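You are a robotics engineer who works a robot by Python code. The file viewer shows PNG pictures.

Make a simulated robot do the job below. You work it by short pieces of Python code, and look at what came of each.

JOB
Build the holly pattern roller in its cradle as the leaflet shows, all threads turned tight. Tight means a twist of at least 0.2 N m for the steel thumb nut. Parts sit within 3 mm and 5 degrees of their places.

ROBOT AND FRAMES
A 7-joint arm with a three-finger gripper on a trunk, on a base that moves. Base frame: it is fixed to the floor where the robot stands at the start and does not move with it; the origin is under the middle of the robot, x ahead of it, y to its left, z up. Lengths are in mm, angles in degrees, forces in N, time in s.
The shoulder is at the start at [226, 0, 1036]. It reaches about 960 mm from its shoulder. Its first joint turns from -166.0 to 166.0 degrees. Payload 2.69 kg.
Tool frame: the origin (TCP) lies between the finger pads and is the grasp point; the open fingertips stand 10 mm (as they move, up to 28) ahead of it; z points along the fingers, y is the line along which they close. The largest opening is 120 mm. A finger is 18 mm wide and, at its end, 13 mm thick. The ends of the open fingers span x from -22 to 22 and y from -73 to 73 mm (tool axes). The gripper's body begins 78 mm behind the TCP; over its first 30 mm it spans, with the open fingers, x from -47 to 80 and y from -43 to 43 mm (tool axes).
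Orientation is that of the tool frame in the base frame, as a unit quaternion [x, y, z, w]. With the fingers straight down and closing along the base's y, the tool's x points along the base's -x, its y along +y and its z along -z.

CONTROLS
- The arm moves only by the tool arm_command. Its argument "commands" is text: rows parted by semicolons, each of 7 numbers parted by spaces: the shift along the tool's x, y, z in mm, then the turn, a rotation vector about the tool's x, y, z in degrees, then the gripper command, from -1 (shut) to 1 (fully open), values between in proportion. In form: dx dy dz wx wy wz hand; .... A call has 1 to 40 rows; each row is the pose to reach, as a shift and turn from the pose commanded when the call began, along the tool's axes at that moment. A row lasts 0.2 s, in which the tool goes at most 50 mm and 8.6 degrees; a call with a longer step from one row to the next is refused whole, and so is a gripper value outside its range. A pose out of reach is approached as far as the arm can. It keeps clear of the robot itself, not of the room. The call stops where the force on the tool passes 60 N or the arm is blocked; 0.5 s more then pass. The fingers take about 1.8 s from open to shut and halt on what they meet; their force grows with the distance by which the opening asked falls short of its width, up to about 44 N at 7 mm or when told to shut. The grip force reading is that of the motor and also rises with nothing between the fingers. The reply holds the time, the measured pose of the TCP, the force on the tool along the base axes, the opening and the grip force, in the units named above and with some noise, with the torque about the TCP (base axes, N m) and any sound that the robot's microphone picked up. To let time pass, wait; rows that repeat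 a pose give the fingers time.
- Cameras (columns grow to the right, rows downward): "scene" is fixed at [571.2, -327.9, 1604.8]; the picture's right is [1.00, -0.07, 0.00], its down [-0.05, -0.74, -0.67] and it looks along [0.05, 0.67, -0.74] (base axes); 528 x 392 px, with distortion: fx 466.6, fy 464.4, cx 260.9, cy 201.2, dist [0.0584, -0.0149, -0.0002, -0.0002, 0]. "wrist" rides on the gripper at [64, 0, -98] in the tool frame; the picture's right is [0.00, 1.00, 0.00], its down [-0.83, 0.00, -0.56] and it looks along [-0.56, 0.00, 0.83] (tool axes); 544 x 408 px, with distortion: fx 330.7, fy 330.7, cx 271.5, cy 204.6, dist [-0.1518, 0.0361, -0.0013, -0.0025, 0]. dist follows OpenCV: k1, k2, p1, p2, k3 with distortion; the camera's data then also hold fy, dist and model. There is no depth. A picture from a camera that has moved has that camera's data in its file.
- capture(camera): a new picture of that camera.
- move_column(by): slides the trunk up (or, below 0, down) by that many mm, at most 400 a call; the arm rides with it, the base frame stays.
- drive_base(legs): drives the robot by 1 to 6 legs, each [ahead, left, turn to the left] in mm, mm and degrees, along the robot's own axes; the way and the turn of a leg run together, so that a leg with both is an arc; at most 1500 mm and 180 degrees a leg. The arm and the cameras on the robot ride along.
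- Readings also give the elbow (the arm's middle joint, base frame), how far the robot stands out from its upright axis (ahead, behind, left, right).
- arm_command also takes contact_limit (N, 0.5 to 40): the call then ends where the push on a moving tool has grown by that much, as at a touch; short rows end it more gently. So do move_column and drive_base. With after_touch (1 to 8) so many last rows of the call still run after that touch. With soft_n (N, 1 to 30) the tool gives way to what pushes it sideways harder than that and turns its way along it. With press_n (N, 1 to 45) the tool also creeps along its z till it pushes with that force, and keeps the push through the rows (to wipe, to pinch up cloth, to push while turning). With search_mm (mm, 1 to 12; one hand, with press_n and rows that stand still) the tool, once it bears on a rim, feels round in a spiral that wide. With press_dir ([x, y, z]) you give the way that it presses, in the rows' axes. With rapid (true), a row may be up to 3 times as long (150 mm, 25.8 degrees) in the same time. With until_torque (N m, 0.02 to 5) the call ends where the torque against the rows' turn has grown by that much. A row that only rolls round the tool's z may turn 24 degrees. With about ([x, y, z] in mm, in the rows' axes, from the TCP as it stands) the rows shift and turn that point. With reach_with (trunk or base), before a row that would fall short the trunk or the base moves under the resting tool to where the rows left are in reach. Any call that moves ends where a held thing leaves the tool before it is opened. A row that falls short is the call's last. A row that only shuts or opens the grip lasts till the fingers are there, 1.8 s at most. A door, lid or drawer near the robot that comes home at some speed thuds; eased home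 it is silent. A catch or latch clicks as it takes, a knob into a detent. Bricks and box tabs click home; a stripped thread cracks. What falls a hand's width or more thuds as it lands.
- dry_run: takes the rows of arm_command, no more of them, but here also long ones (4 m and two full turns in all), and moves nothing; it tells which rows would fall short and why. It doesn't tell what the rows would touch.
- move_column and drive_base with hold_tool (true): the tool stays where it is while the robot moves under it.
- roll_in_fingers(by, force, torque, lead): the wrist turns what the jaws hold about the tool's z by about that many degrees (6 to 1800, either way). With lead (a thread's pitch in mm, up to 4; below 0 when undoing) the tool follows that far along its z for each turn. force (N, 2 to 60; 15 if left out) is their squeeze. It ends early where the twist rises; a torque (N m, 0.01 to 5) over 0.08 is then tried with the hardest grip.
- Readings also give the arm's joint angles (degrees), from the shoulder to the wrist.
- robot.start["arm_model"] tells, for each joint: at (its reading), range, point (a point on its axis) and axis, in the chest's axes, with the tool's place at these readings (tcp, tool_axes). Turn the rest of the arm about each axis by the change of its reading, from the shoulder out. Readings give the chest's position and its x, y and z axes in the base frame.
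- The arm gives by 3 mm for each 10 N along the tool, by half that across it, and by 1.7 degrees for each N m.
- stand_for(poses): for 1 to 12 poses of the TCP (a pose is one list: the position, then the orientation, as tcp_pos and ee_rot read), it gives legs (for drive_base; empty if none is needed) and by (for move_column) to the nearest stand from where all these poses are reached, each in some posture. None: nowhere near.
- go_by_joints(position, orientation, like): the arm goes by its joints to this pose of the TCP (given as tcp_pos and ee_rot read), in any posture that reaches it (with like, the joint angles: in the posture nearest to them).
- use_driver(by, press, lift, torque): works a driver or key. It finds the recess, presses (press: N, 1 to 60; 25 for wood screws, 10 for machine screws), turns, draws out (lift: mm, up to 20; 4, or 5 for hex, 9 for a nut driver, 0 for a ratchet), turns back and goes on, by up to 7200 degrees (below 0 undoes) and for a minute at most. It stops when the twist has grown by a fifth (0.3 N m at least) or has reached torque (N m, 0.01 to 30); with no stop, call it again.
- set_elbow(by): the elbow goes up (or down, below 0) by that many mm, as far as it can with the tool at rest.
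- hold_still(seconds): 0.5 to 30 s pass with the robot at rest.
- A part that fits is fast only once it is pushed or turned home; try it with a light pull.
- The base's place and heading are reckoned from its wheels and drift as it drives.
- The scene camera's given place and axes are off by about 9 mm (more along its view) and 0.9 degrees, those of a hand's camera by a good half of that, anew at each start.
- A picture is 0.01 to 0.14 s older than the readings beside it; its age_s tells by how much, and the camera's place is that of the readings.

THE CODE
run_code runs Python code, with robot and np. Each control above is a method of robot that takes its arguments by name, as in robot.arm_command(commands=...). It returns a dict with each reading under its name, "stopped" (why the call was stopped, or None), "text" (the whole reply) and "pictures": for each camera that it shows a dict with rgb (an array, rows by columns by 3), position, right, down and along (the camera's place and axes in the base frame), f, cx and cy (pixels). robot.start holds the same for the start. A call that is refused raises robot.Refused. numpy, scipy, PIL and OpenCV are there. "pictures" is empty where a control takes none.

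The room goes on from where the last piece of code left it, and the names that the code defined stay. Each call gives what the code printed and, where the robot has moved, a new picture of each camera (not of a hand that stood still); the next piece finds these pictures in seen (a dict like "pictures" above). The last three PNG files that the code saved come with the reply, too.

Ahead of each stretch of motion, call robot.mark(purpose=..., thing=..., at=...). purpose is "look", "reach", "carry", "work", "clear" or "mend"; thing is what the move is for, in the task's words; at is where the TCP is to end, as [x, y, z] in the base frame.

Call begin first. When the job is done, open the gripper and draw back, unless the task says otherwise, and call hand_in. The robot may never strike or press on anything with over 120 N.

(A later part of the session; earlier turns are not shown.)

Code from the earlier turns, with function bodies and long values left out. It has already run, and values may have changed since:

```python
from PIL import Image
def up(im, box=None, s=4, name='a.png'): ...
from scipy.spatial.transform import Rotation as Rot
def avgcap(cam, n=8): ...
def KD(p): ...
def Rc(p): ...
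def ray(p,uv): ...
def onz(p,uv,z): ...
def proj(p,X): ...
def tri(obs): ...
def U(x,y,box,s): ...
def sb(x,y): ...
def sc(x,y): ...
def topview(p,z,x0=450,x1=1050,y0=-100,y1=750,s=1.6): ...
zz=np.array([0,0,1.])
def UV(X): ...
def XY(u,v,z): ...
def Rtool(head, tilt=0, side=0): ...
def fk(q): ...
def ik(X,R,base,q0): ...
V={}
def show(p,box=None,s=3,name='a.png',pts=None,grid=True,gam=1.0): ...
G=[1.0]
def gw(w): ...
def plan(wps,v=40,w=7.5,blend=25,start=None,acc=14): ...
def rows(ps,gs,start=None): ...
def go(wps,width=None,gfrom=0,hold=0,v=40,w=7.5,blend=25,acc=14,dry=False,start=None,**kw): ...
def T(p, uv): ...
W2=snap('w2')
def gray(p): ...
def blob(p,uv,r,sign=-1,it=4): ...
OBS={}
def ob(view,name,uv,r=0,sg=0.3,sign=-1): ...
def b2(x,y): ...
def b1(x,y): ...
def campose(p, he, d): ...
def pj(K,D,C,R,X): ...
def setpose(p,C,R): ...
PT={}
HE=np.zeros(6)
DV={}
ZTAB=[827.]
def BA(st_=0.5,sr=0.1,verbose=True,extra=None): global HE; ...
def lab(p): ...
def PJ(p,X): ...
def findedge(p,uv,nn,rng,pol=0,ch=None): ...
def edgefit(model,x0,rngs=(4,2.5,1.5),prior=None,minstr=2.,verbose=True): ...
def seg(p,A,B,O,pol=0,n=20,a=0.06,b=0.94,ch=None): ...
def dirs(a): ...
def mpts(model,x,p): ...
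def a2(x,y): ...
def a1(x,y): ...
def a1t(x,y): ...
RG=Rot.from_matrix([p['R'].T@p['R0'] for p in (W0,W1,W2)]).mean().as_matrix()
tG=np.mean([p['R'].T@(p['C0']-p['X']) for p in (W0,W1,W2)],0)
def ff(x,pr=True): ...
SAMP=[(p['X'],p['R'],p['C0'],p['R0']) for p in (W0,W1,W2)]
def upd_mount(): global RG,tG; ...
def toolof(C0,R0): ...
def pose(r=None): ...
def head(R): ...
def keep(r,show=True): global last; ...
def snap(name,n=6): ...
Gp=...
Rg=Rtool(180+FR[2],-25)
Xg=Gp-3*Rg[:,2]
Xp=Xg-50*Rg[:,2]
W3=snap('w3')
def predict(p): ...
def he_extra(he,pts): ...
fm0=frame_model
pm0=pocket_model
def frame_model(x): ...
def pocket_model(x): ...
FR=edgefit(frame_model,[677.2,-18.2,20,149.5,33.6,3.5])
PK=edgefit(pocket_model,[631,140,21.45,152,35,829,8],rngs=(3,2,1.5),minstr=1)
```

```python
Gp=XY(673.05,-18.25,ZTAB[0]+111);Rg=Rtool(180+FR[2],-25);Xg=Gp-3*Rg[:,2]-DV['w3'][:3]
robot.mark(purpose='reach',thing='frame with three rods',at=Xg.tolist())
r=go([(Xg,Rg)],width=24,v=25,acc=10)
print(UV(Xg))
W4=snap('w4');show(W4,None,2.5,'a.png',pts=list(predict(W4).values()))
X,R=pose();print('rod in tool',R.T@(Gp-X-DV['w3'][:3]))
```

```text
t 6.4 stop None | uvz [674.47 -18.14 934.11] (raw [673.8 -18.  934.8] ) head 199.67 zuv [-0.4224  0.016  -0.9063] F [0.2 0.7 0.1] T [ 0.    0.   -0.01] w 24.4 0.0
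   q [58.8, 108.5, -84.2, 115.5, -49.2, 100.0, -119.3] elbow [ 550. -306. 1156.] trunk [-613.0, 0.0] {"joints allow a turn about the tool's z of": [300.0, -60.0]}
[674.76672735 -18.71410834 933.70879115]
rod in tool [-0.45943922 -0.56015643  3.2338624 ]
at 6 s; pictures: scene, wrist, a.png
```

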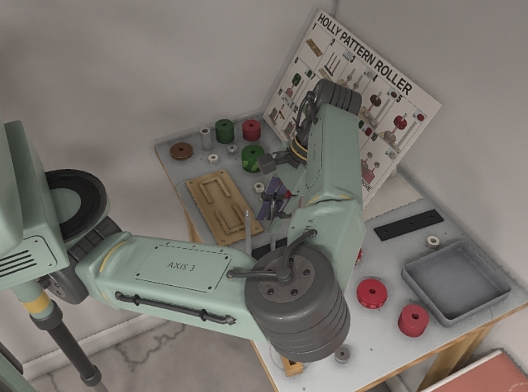

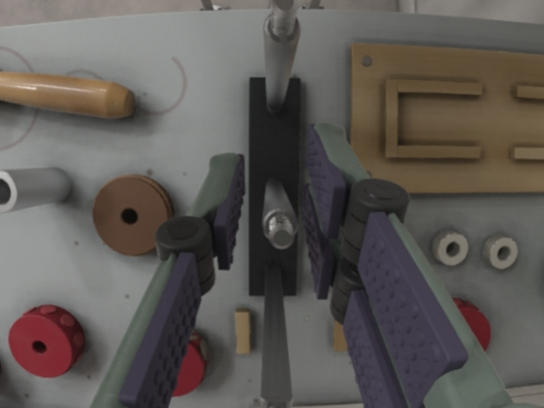

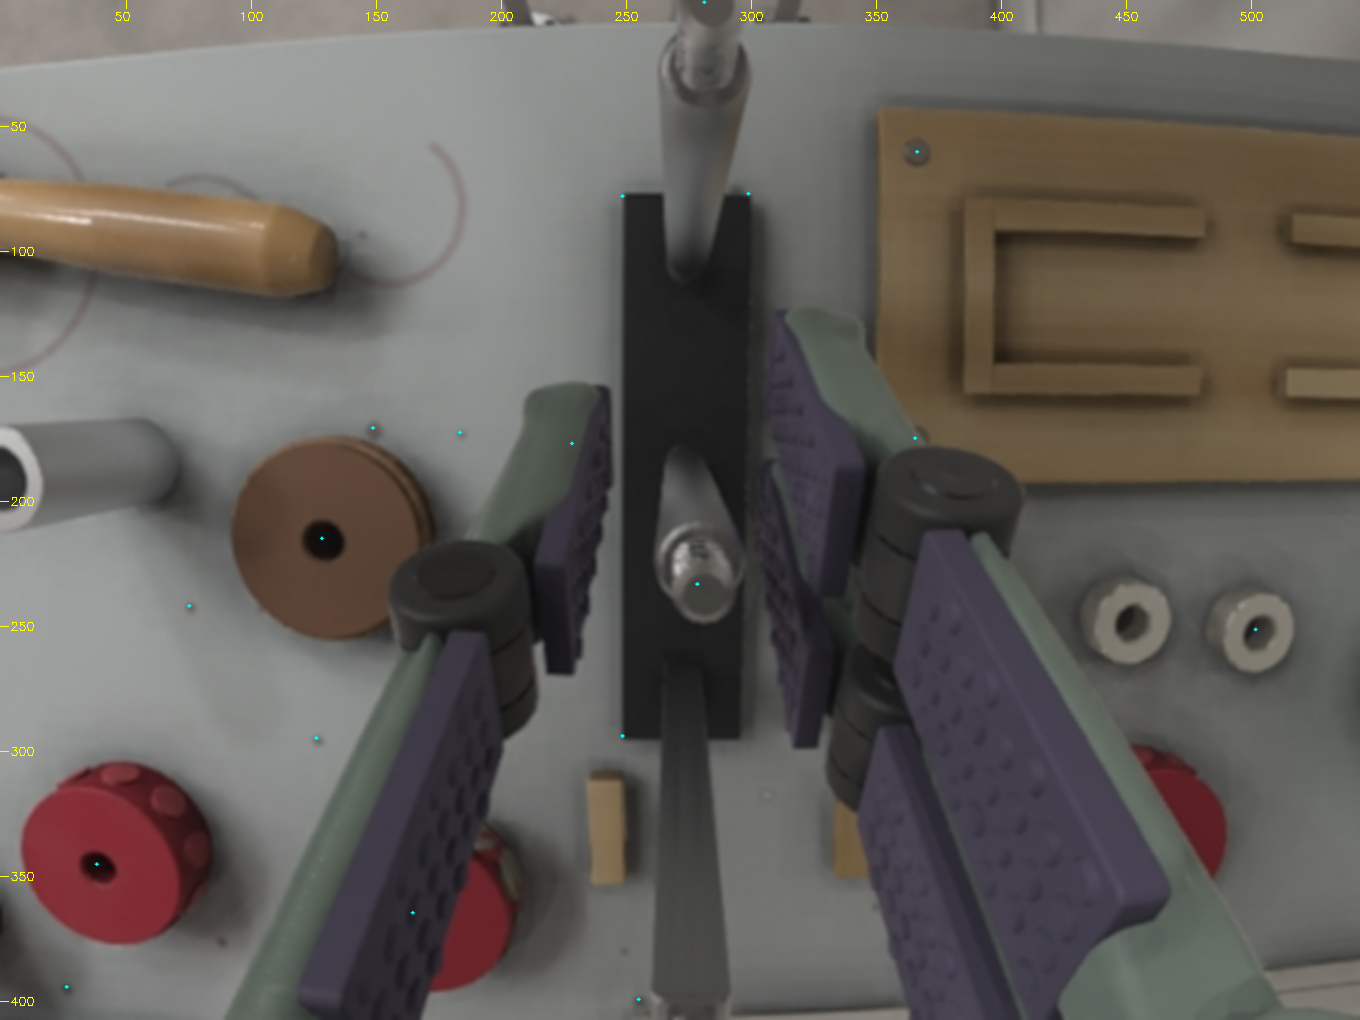

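```python
SZ={'sp1':3,'sp2':2.8,'sp3':2.3,'scr':4.6,'sp':1.6}
def auto(view,names,off=(0,0),rad=None):
    p=V[view]
    for n in names:
        uv=PJ(p,PT[n])+off;dep=(PT[n]-p['position'])@p['along']
        r=rad or SZ.get(n,SZ['scr'] if n.startswith('scr') else SZ['sp'] if n.startswith('sp') else 6.3)
        r=max(r*p['f']/dep+0.7,2.2)
        c,m=blob(p,uv,r,it=6)
        if np.linalg.norm(c-uv)>3 or m<3: print('skip',n,(c-uv).round(1),round(m,1));continue
        OBS[(view,n)]=(c,0.3)
auto('w4',['sp3','sp4','sp5','sp6','sp8','sp9','brown2','redA','scr1'])
ob('w4','tip2',(281.3,238),0,.7)
BA(extra=he_extra);print(tG+RG@HE[:3],UV(PT['tip2']))
def grip(width,n=1,**kw):
    g=gw(width);r=robot.arm_command(commands='; '.join(['0 0 0 0 0 0 %.4f'%g]*n),**kw);G[0]=g
    return keep(r)
r=grip(0)
W5=snap('w5');show(W5,(200,0,360,408),3.4,'a.png',pts=mpts(lambda x:[(W5,)+e[1:] for e in frame_model(x)],FR,W5))
```

```text
HE [-1.71 -3.75  5.32  0.51  0.49 -0.59] sd [0.4  0.91 1.01 0.15 0.1  0.09 1.32] ZT 819.23 cost 21.0 123
s0 [ -5.97   0.19 -15.45   0.53   0.22  -0.8 ] rms 0.25 [('sleeve2', [0.1, 1.2])]
w0 [-3.47 -3.45 -0.   -0.02 -0.   -0.34] rms 0.06 []
w1 [ 0.18 -0.19  0.15 -0.05  0.    0.01] rms 0.08 []
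w2 [ 0.51  0.2   0.28 -0.01 -0.04 -0.01] rms 0.14 []
w3 [-0.38  0.51 -0.24  0.02  0.05  0.  ] rms 0.14 []
w4 [-0.27 -0.49 -0.15  0.02  0.   -0.  ] rms 0.20 []
[ 64.40871417  -2.90381972 -92.82543255] [673.42376416 -18.10051375 970.29633164]
t 7.3 stop None | uvz [674.53 -17.11 934.15] (raw [675.6 -17.  934.9] ) head 199.72 zuv [-0.4231  0.0166 -0.9059] F [-0.3  0.5  0.6] T [ 0.1  -0.02  0.05] w 9.8 40.7
   q [58.7, 108.5, -84.0, 115.4, -49.1, 100.0, -119.4] elbow [ 550. -304. 1150.] trunk [-613.0, 0.0] {"joints allow a turn about the tool's z of": [300.0, -60.0]}
at 7 s; pictures: scene, wrist, a.png
```

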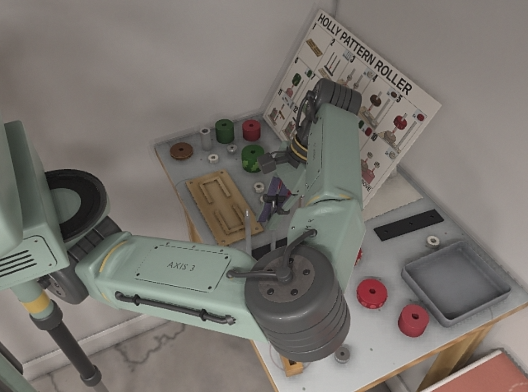

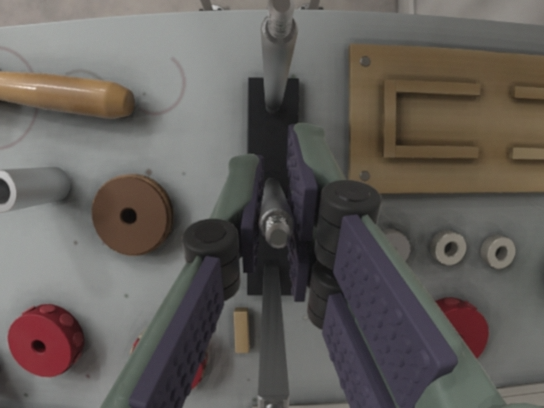

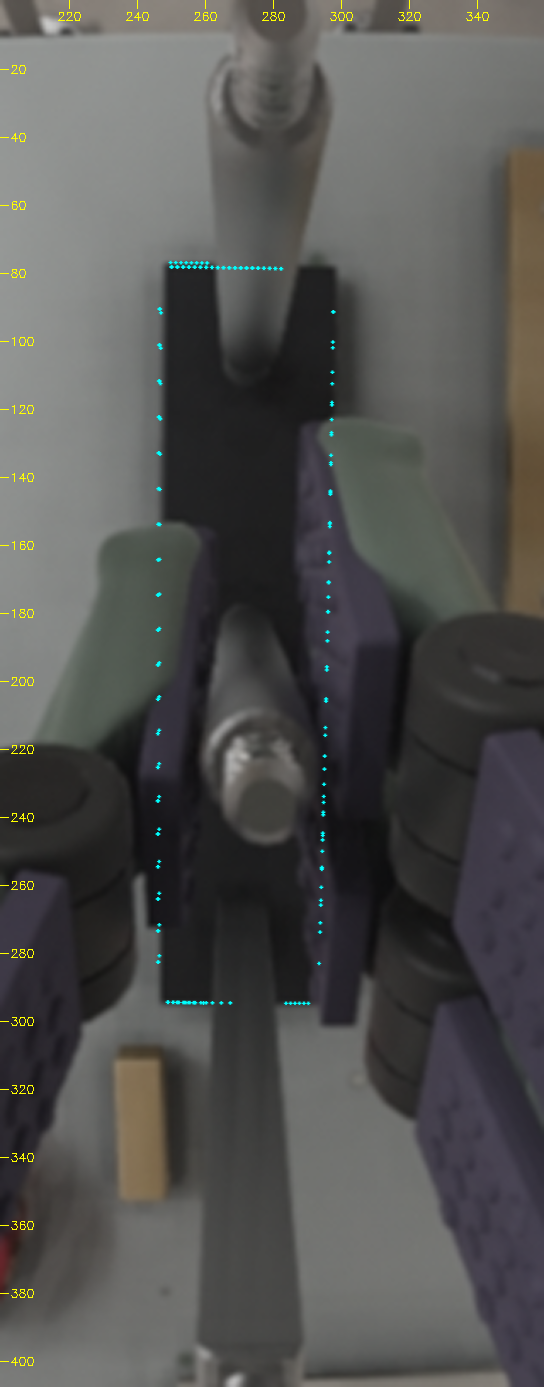

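```python
X0,R0_=pose()
FR=edgefit(frame_model,FR);PK=edgefit(pocket_model,PK,rngs=(2,1.5),minstr=1)
Fc=XY(FR[0],FR[1],ZTAB[0]);Rz=Rot.from_euler('z',(PK[2]-90)-FR[2],degrees=True).as_matrix()
Pc=XY(PK[0],PK[1],PK[5]+6)
Xh=Pc+Rz@(X0-Fc);Rh=Rz@R0_
print(UV(Xh))
robot.mark(purpose='carry',thing='frame with three rods',at=(Xh-zz*11).tolist())
r=go([(X0+zz*38,R0_),(np.r_[Xh[:2],X0[2]+38],Rh),(Xh,Rh)],v=32,w=6.5,acc=9,blend=24)
W6=snap('w6');show(W6,None,2.5,'a.png',pts=list(predict(W6).values()))
```

```text
fit [677.67 -17.9   19.94 149.89  33.66   3.79] sd [0.07 0.04 0.04 0.13 0.08 0.25] med|r| 0.10 n 192 / 192
fit [631.48 140.88  21.39 152.15  35.23 828.94   8.01] sd [0.02 0.08 0.03 0.1  0.06 0.12 0.04] med|r| 0.12 n 335 / 336
[632.18859099 144.03231529 949.86122458]
t 11.6 stop None | uvz [632.99 142.07 949.33] (raw [630.6 141.8 950.1] ) head 111.36 zuv [ 0.0021  0.4209 -0.9071] F [-1.   1.  -3.5] T [ 0.03 -0.    0.02] w 9.8 43.7
   q [59.8, 109.2, -71.7, 138.3, -59.5, 62.7, -9.8] elbow [ 541. -307. 1164.] trunk [-613.0, 0.0] {"joints allow a turn about the tool's z of": [190.0, -170.0]}
at 12 s; pictures: scene, wrist, a.png
```

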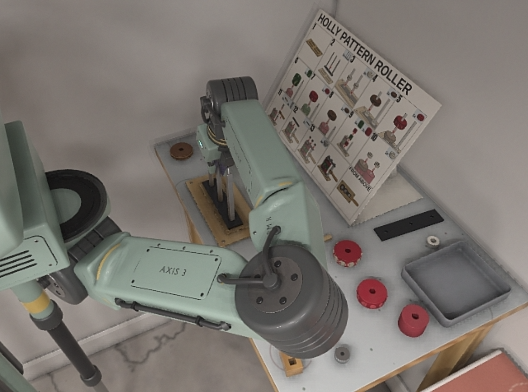

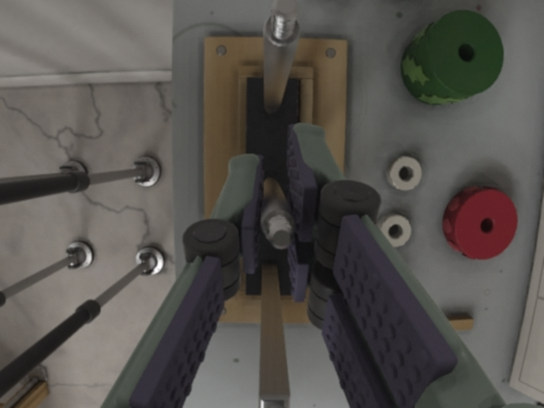

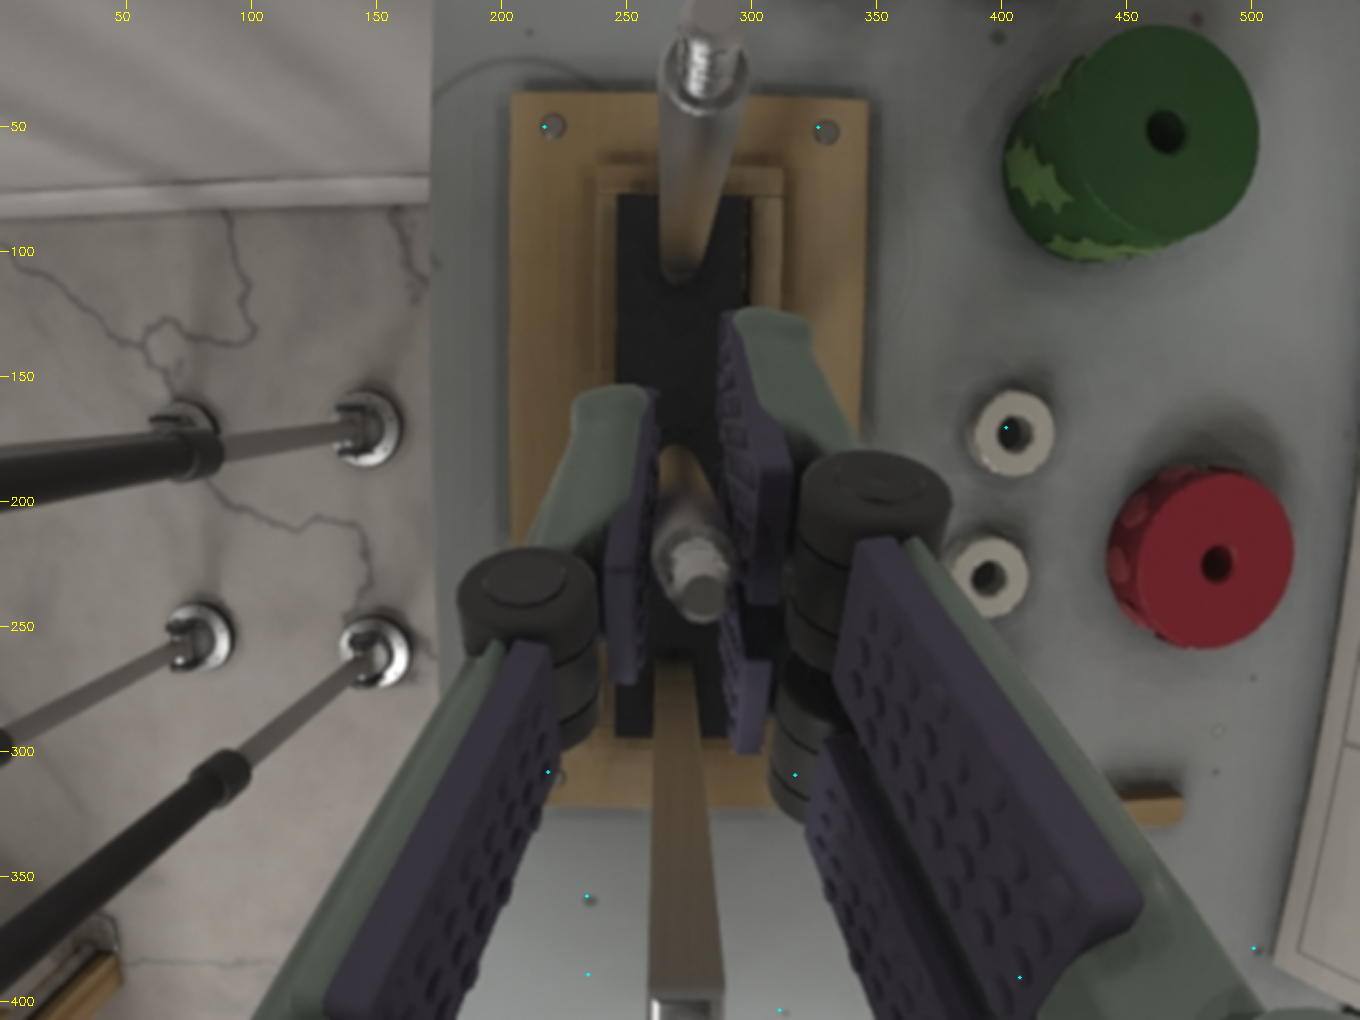

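```python
ob('w6','scr3',(220.7,50),6);ob('w6','scr4',(330,52.3),6);ob('w6','sp9',(502.5,380),2.2);ob('w6','sp10',(235.3,360),3.5)
ob('w6','sp11',(500.6,270.6),2.2);ob('w6','sp12',(485.6,308.6),2.2)
print(UV(onz(W6,(500.6,270.6),819.3)),UV(onz(W6,(485.6,308.6),819.3)),UV(onz(W3,(248.7,323.5),819.3)),UV(onz(W3,(334.5,308.5),819.3)))
ob('w6','holly',(465.5,52.3),9.5);ob('w2','holly',(503,204),6);ob('s0','holly',sb(649,312),3.6)
ob('w6','redB',(486,225),8.5);ob('s0','redB',sb(875,507),3.6)
OBS.pop(('w1','white2'));OBS.pop(('w2','white2'));OBS.pop(('s0','white2'))
ob('w6','sp13',(398.3,14.5),3.5);ob('w2','sp13',(518.6,165.3),2.2);ob('s0','sp13',sb(548,356),1.6)
BA(0.8,0.08,extra=he_extra);print(tG+RG@HE[:3])
PK=edgefit(pocket_model,PK,rngs=(2,1.5),minstr=1)
def pocket_pts(x,n=30):
    c=XY(x[0],x[1],x[5]);a,b=dirs(x[2]);o=[]
    for e in (0,x[6]):
        L,Wd=x[3]/2+e,x[4]/2+e
        for t in np.linspace(-1,1,n): o+=[c+Wd*a+t*L*b,c-Wd*a+t*L*b]
        for t in np.linspace(-1,1,n//4): o+=[c+Wd*a*t+L*b,c+Wd*a*t-L*b]
    return np.array(o)
show(W6,(190,20,360,370),4.2,'a.png',pts=PJ(W6,pocket_pts(PK)),gam=.7)
print(np.array([R.T@(C-X) for X,R,C,R0 in SAMP]).round(1))
```

```text
[824.9009453   71.10613465 819.3       ] [815.93207361  37.28355604 819.3       ] [825.97245834 -40.21186978 819.3       ] [813.43677007  38.75708099 819.3       ]
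HE [-2.25 -2.84  4.75  0.57  0.41 -0.57] sd [0.37 0.72 1.06 0.12 0.08 0.09 1.51] ZT 820.18 cost 25.1 134
s0 [ -5.94  -0.9  -14.9    0.57   0.21  -0.86] rms 0.21 [('sleeve2', [0.1, 1.2])]
w0 [-3.23 -3.35  0.18 -0.   -0.04 -0.32] rms 0.06 []
w1 [ 0.48 -0.2   0.25 -0.03  0.01  0.01] rms 0.08 []
w2 [ 1.08  0.47  0.3  -0.02 -0.01 -0.03] rms 0.19 [('scr3', [0.9, 0.1])]
w3 [-0.48  0.52 -0.36  0.    0.02 -0.02] rms 0.11 []
w4 [-0.31 -0.62 -0.12  0.03 -0.01 -0.03] rms 0.18 []
w6 [-0.64 -0.08 -0.09  0.    0.01  0.07] rms 0.09 []
[ 64.13019395  -3.08668747 -93.41995806]
fit [632.16 139.74  21.31 151.84  35.18 829.8    8.01] sd [0.02 0.08 0.03 0.1  0.06 0.12 0.04] med|r| 0.13 n 335 / 336
[[  62.8   -0.1  -98.7]
 [  65.3   -1.   -99.1]
 [  65.2   -1.5 -100.5]
 [  64.4   -2.   -99.5]
 [  63.5   -1.4  -98.9]
 [  65.1   -1.2  -97.9]
 [  64.5    1.3  -98. ]]
at 12 s; pictures: a.png
```

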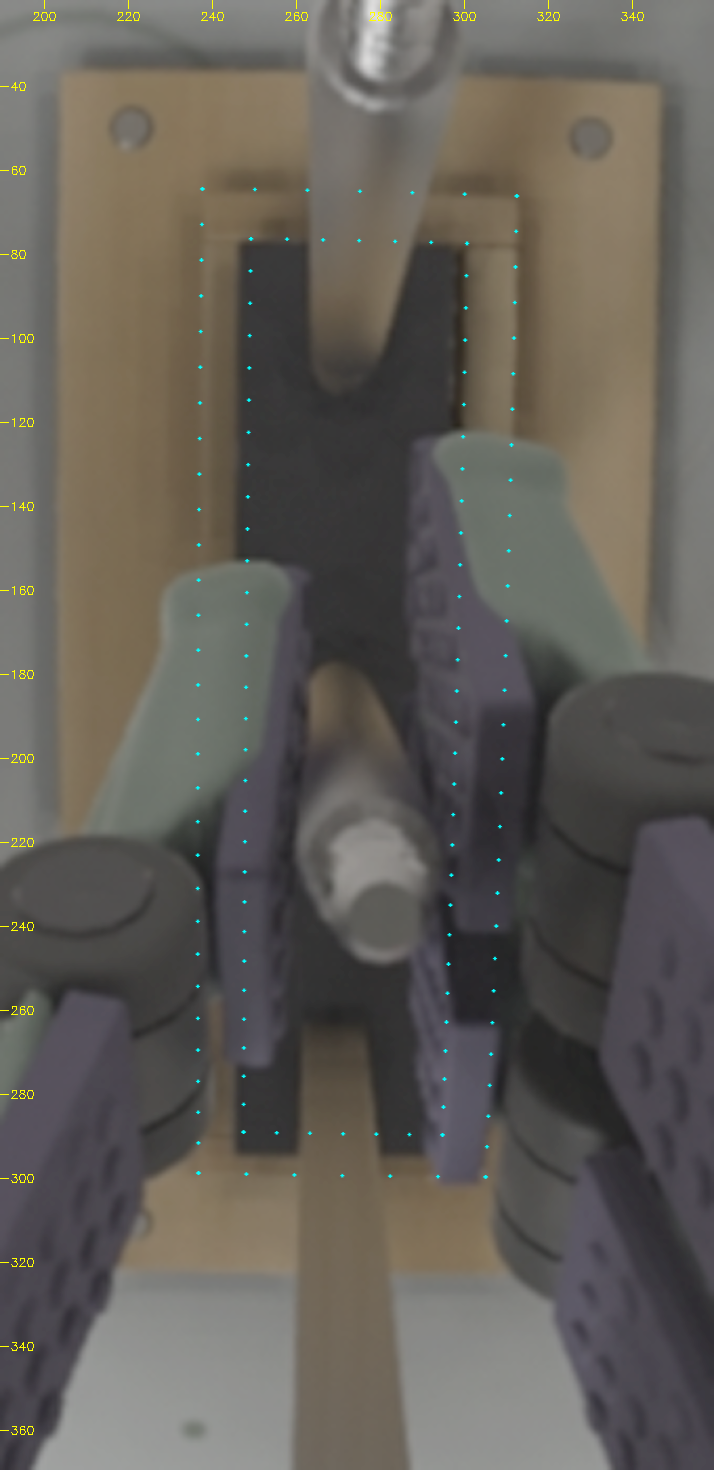

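```python
def rect(x,z):
    c=XY(x[0],x[1],z);a,b=dirs(x[2])
    return (lambda i,j:c+i*x[4]/2*a+j*x[3]/2*b),a,b
RB=(1,0,-1)
def board23(x):
    C,a,b=rect(x,x[5]);o=[]
    o+=[seg(W2,C(1,-1),C(1,1),a,-1,20,.2,.95,RB),seg(W2,C(-1,1),C(1,1),b,-1,12,.5,.95,RB),seg(W2,C(-1,-1),C(-1,1),-a,-1,20,.05,.9,RB)]
    o+=[seg(W3,C(1,-1),C(1,1),a,-1,20,.25,.85,RB),seg(W3,C(-1,-1),C(-1,1),-a,-1,20,.05,.85,RB)]
    C,a,b=rect(x,ZTAB[0]);o+=[seg(W2,C(-1,-1),C(1,-1),-b,-1,12,.05,.9,RB),seg(W3,C(-1,-1),C(1,-1),-b,-1,12,.05,.55,RB)]
    return o
BD=edgefit(board23,[632.2,139.8,21.3,208,96,825.3],minstr=1)
print(np.mean([UV(PT['scr%d'%i]) for i in (1,2,3,4)],0))
def cradle6(x):
    C,a,b=rect([x[0],x[1],x[2],x[3],x[4]],BD[5])
    o=[seg(W6,C(-1,1),C(1,1),b,-1,12,.05,.35,RB),seg(W6,C(-1,1),C(1,1),b,-1,12,.7,.95,RB),seg(W6,C(-1,-1),C(1,-1),-b,-1,10,.15,.4,RB),seg(W6,C(-1,-1),C(1,-1),-b,-1,8,.65,.85,RB),
       seg(W6,C(-1,-1),C(-1,1),-a,-1,20,.42,.97,RB),seg(W6,C(1,-1),C(1,1),a,-1,20,.55,.97,RB)]
    return o
B6=edgefit(cradle6,BD[:5],minstr=1)
def rails6(x):
    C,a,b=rect([x[0],x[1],B6[2],PK[3]+16,PK[4]+16],PK[5]);C2,a,b=rect([x[0],x[1],B6[2],PK[3],PK[4]],PK[5])
    return [seg(W6,C(-1,1),C(1,1),b,-1,8,.05,.28),seg(W6,C(-1,1),C(1,1),b,-1,8,.8,.96),seg(W6,C(1,-1),C(1,1),a,-1,12,.78,.98),seg(W6,C(-1,-1),C(-1,1),-a,-1,12,.66,.98),seg(W6,C2(1,-1),C2(1,1),a,1,10,.83,.98)]
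R6=edgefit(rails6,PK[:2],rngs=(2.5,1.5),minstr=.7)
def plate6(x):
    C,a,b=rect([x[0],x[1],x[2],FR[3],FR[4]],x[3])
    return [seg(W6,C(-1,1),C(1,1),b,1,8,.04,.26),seg(W6,C(-1,1),C(1,1),b,1,6,.87,.96),seg(W6,C(-1,-1),C(1,-1),-b,1,8,.04,.26),seg(W6,C(-1,-1),C(1,-1),-b,1,6,.73,.86),
            seg(W6,C(-1,-1),C(-1,1),-a,1,14,.69,.98),seg(W6,C(-1,-1),C(-1,1),-a,1,6,.01,.09)]
P6=edgefit(plate6,[630.7,138.5,21.3,839.5],minstr=1)
show(W6,(190,20,360,370),4.2,'a.png',pts=np.r_[mpts(cradle6,B6,W6),mpts(rails6,R6,W6),mpts(plate6,P6,W6)],gam=.7)
```

```text
fit [632.14 140.2   21.34 211.46 100.65 824.42] sd [0.04 0.12 0.05 0.24 0.11 0.21] med|r| 0.13 n 116 / 116
[632.37366113 140.0004916  825.29688827]
fit [632.33 139.29  21.28 211.47 100.55] sd [0.06 0.05 0.05 0.09 0.08] med|r| 0.08 n 80 / 82
fit [632.23 139.33] sd [0.05 0.07] med|r| 0.19 n 50 / 50
fit [630.2  138.36  21.59 838.59] sd [0.06 0.05 0.06 0.15] med|r| 0.12 n 48 / 48
at 12 s; pictures: a.png
```

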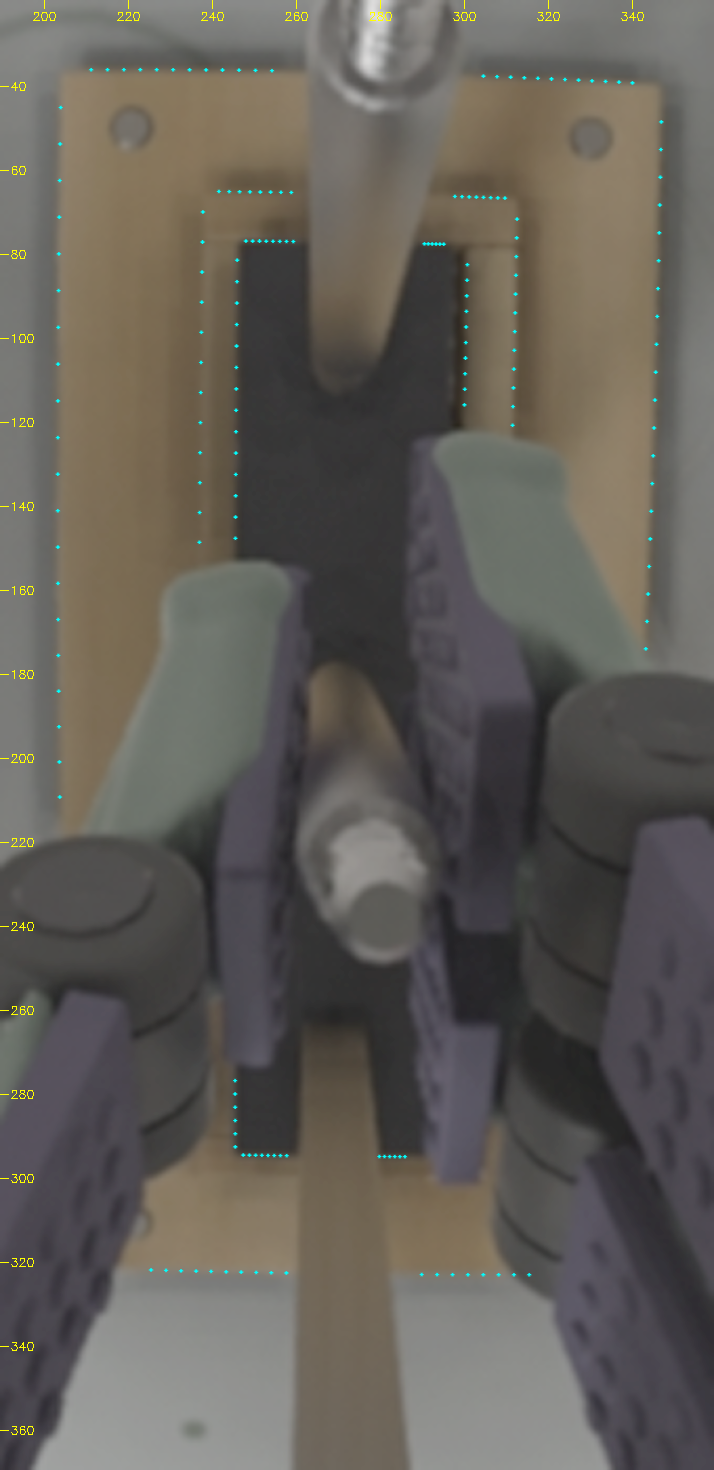

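```python
def rel(steps,width=None,**kw):
    """steps: (du,dv,dz[,yaw[,width]]) from the commanded pose at the call's start"""
    X,R=pose();o=[];g=G[0] if width is None else gw(width)
    for s_ in steps:
        d=R.T@XY(*s_[:3]);w=R.T@zz*(s_[3] if len(s_)>3 else 0)
        if len(s_)>4: g=gw(s_[4])
        o.append(' '.join('%.3f'%c for c in np.r_[d,w,g]))
    r=robot.arm_command(commands='; '.join(o),**kw);G[0]=g
    return keep(r)
r=rel([(2.05,.95,-1.5,-.3),(2.05,.95,-4,-.3),(2.05,.95,-7,-.3),(2.05,.95,-9.5,-.3),(2.05,.95,-11.5,-.3),(2.05,.95,-13,-.3)],contact_limit=7)
print(r['text'])
W7=snap('w7');show(W7,(190,20,360,370),4.2,'a.png',gam=.7)
```

```text
t 13.0 stop stopped in row 5: the force on the tool changed by as much as was asked; the commanded pose now lies on the row's line, as far along as the tool got | uvz [635.21 143.13 946.1 ] (raw [633.1 143.6 946.5] ) head 110.97 zuv [ 0.0053  0.4204 -0.9073] F [ 0.1 -0.  -2.5] T [ 0.05  0.02 -0.03] w 9.8 43.8
   q [59.5, 109.3, -72.5, 138.1, -60.3, 62.2, -9.4] elbow [ 543. -304. 1163.] trunk [-613.0, 0.0] {"joints allow a turn about the tool's z of": [190.0, -170.0], 'stopped in row 5': "the force on the tool changed by as much as was asked; the commanded pose now lies on the row's line, as far along as the tool got"}
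time: 13.0
tcp_pos: [533.2, 370.3, 946.5]
ee_rot: [0.554, 0.804, 0.122, -0.179]
wrist_force: [0.1, 0.0, -2.5]
ft_torque: [0.04, 0.04, -0.03]
grip_width: 9.8
grasp_force: 43.8
joint angles: [59.5, 109.3, -72.5, 138.1, -60.3, 62.2, -9.4]
elbow: [617.5, -77.9, 1163.0]
joints allow a turn about the tool's z of: [190.0, -170.0]
trunk travel left (down, up): [-613.0, 0.0]
robot x, y, heading: [122.5, 14.5, 21.9]
stands out: [557.0, 306.0, 306.0, 340.0]
chest position: [238.1, 61.8, 1035.3]
chest axes: [[0.9288, 0.3707, -0.0001], [-0.3707, 0.9288, -0.0001], [0.0001, 0.0001, 1.0]]
stopped in row 5: the force on the tool changed by as much as was asked; the commanded pose now lies on the row's line, as far along as the tool got
at 13 s; pictures: scene, wrist, a.png
```

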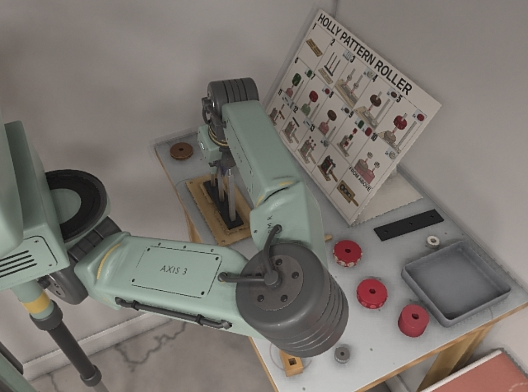

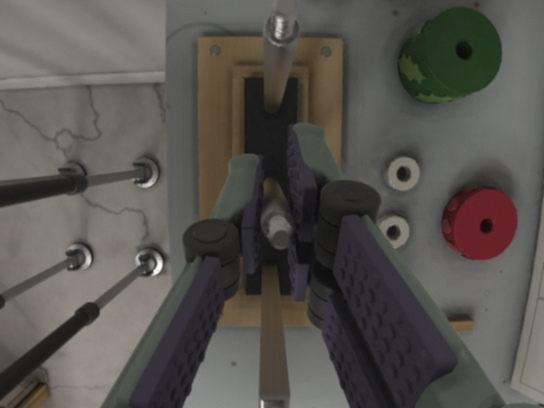

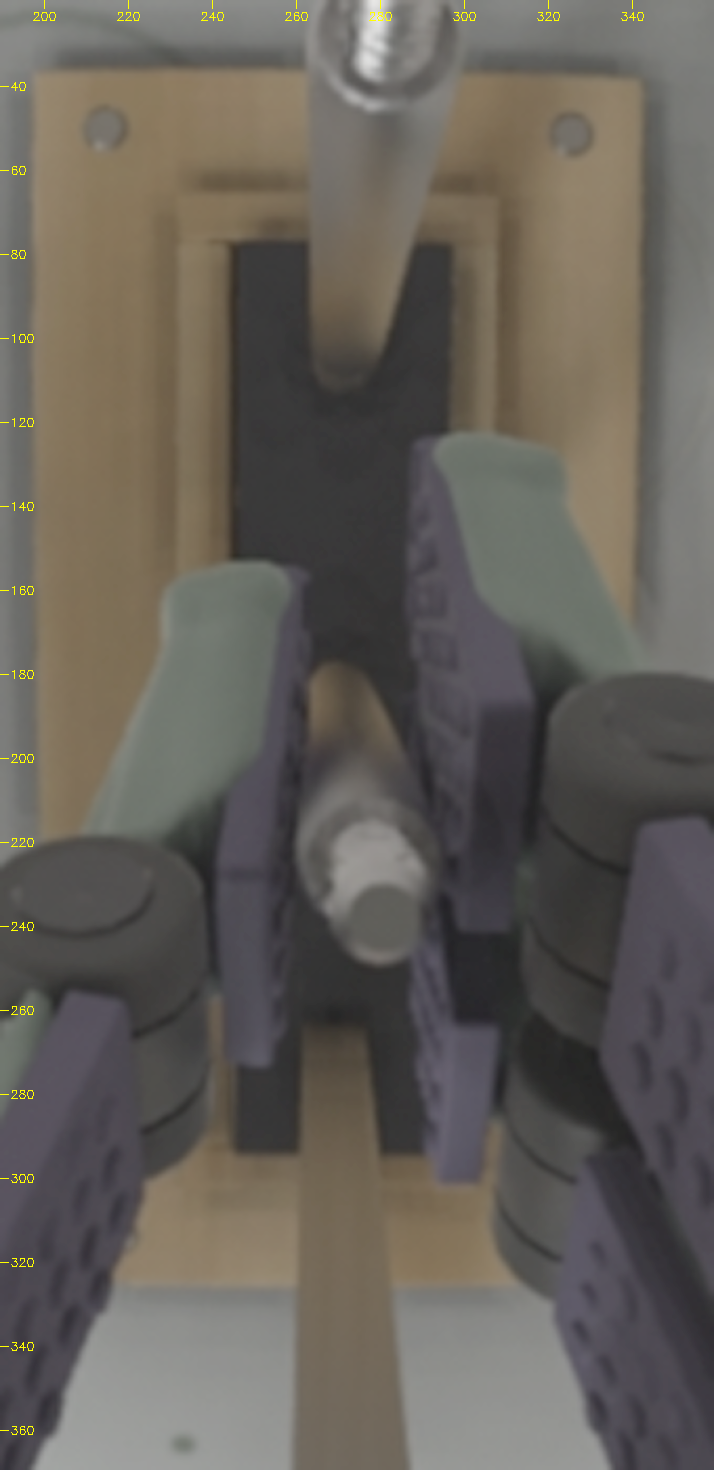

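```python
def fit_in_cradle(p,zpl):
    global W6,B6
    W6=p
    B6=edgefit(cradle6,np.r_[BD[0]+1,BD[1:5]],rngs=(6,4,2,1.5),minstr=1)
    R6=edgefit(rails6,B6[:2],rngs=(2.5,1.5),minstr=.7)
    P6=edgefit(plate6,[B6[0]+.5,B6[1],21.3,zpl],minstr=1)
    show(W6,(190,20,360,370),4.2,'a.png',pts=np.r_[mpts(cradle6,B6,W6),mpts(rails6,R6,W6),mpts(plate6,P6,W6)],gam=.7)
    print('corr',(B6[:2]+R6)/2-P6[:2],B6[2]-P6[2])
fit_in_cradle(W7,835)
```

```text
fit [632.59 139.1   21.38 211.75 100.76] sd [0.07 0.05 0.06 0.09 0.09] med|r| 0.11 n 81 / 82
fit [632.63 139.28] sd [0.05 0.06] med|r| 0.13 n 49 / 50
fit [632.83 139.23  21.74 835.46] sd [0.07 0.05 0.07 0.14] med|r| 0.09 n 47 / 48
corr [-0.21778049 -0.04178233] -0.3528819253126727
at 13 s; pictures: a.png
```

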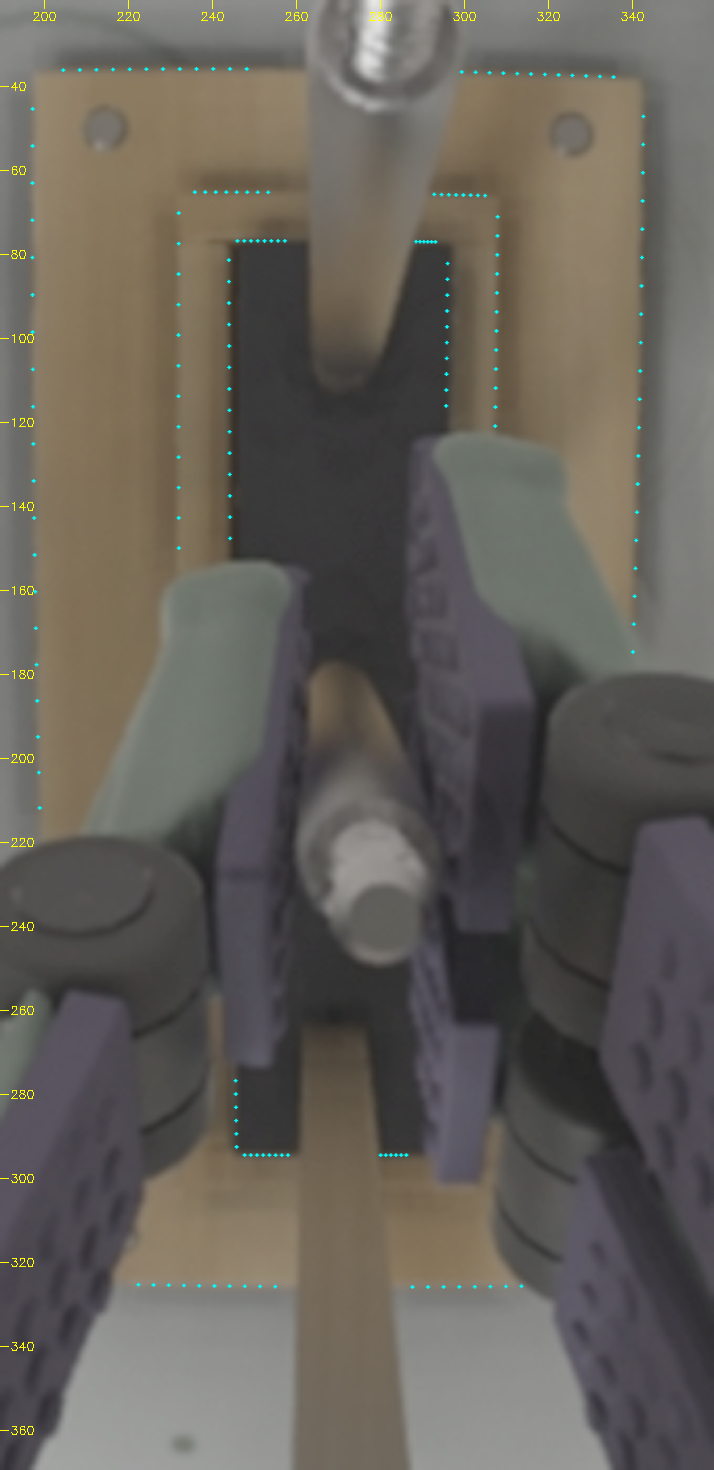

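```python
Wa=V['w6'];c6=XY(630.2,138.36,838.59)
c7=W7['position']+Rc(W7)@Rc(Wa).T@(c6-Wa['position']);d7=Rc(W7)@Rc(Wa).T@dirs(21.59)[0]
print(UV(c7),np.degrees(np.arctan2(d7[1],d7[0])))
du,dv=np.array([632.6,139.2])-UV(c7)[:2]
r=rel([(du,dv,0),(du,dv,-2.5),(du,dv,-5),(du,dv,-7),(du,dv,-8.5),(du,dv,-10)],contact_limit=7)
W8=snap('w8');show(W8,(190,20,360,370),4.2,'a.png',gam=.7)
```

```text
[633.37401524 139.07003099 835.40521385] 21.14388789287417
t 14.3 stop stopped in row 4: the force on the tool changed by as much as was asked; the commanded pose now lies on the row's line, as far along as the tool got | uvz [633.24 144.36 944.9 ] (raw [632.7 144.7 945.2] ) head 110.91 zuv [ 0.0049  0.4223 -0.9065] F [ 0.9  0.5 -3.1] T [-0.02 -0.   -0.01] w 9.8 43.8
   q [59.5, 109.3, -72.5, 138.3, -60.3, 62.1, -9.2] elbow [ 544. -304. 1166.] trunk [-613.0, 1.0] {"joints allow a turn about the tool's z of": [190.0, -170.0], 'stopped in row 4': "the force on the tool changed by as much as was asked; the commanded pose now lies on the row's line, as far along as the tool got"}
at 14 s; pictures: scene, wrist, a.png
```

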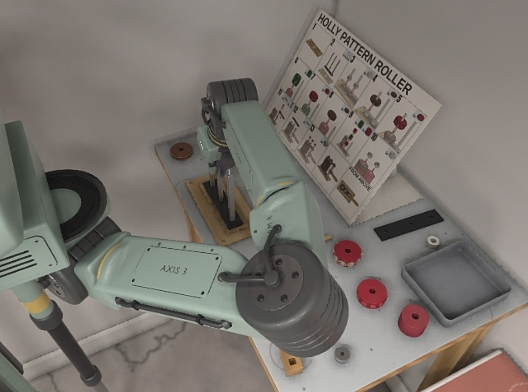

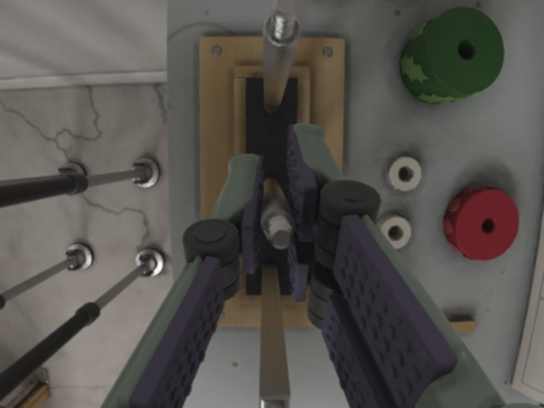

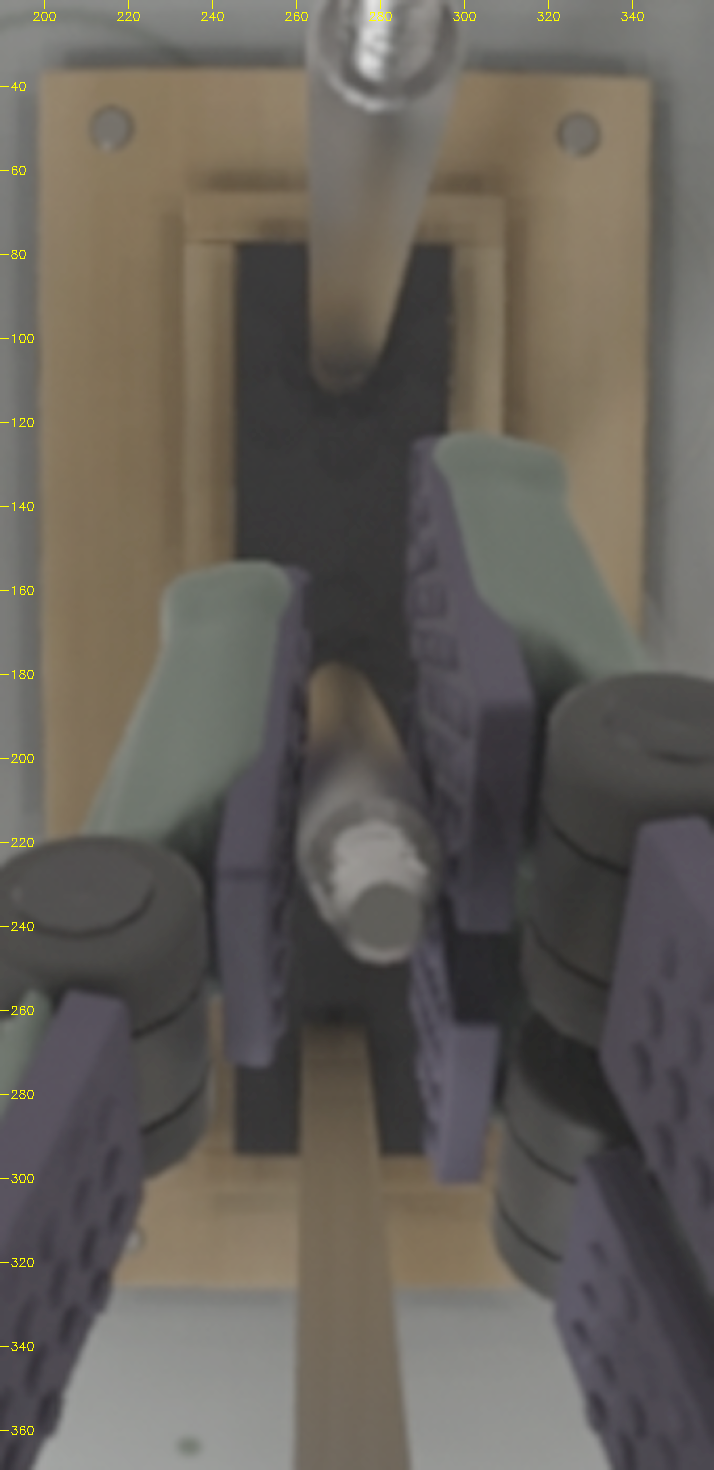

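```python
fit_in_cradle(W8,834.5)
c7=W8['position']+Rc(W8)@Rc(Wa).T@(c6-Wa['position']);d7=Rc(W8)@Rc(Wa).T@dirs(21.59)[0]
print(UV(c7),np.degrees(np.arctan2(d7[1],d7[0])))
W8=snap('w8',24)
def stretch(o):
    o=o.astype(float);lo_,hi_=np.percentile(o,1),np.percentile(o,97);return (np.clip((o-lo_)/(hi_-lo_),0,1)**.7*255).astype(np.uint8)
o1=stretch(show(W8,(225,55,320,125),12,None));o2=stretch(show(W8,(225,255,320,325),12,None))
Image.fromarray(np.vstack([o1,o2])).save('a.png')
S1=avgcap('scene',16);show(S1,(180,165,270,250),12,'b.png',gam=.7)
```

```text
fit [631.63 140.64  21.31 210.94 100.44] sd [0.07 0.05 0.06 0.09 0.09] med|r| 0.14 n 81 / 82
fit [631.62 140.4 ] sd [0.05 0.05] med|r| 0.10 n 50 / 50
fit [631.06 140.53  21.27 834.24] sd [0.06 0.05 0.06 0.13] med|r| 0.09 n 48 / 48
corr [ 0.56779944 -0.00881965] 0.04218247202373604
[631.35362764 140.48752334 834.16352808] 21.075408423931417
at 14 s; pictures: a.png, b.png
```

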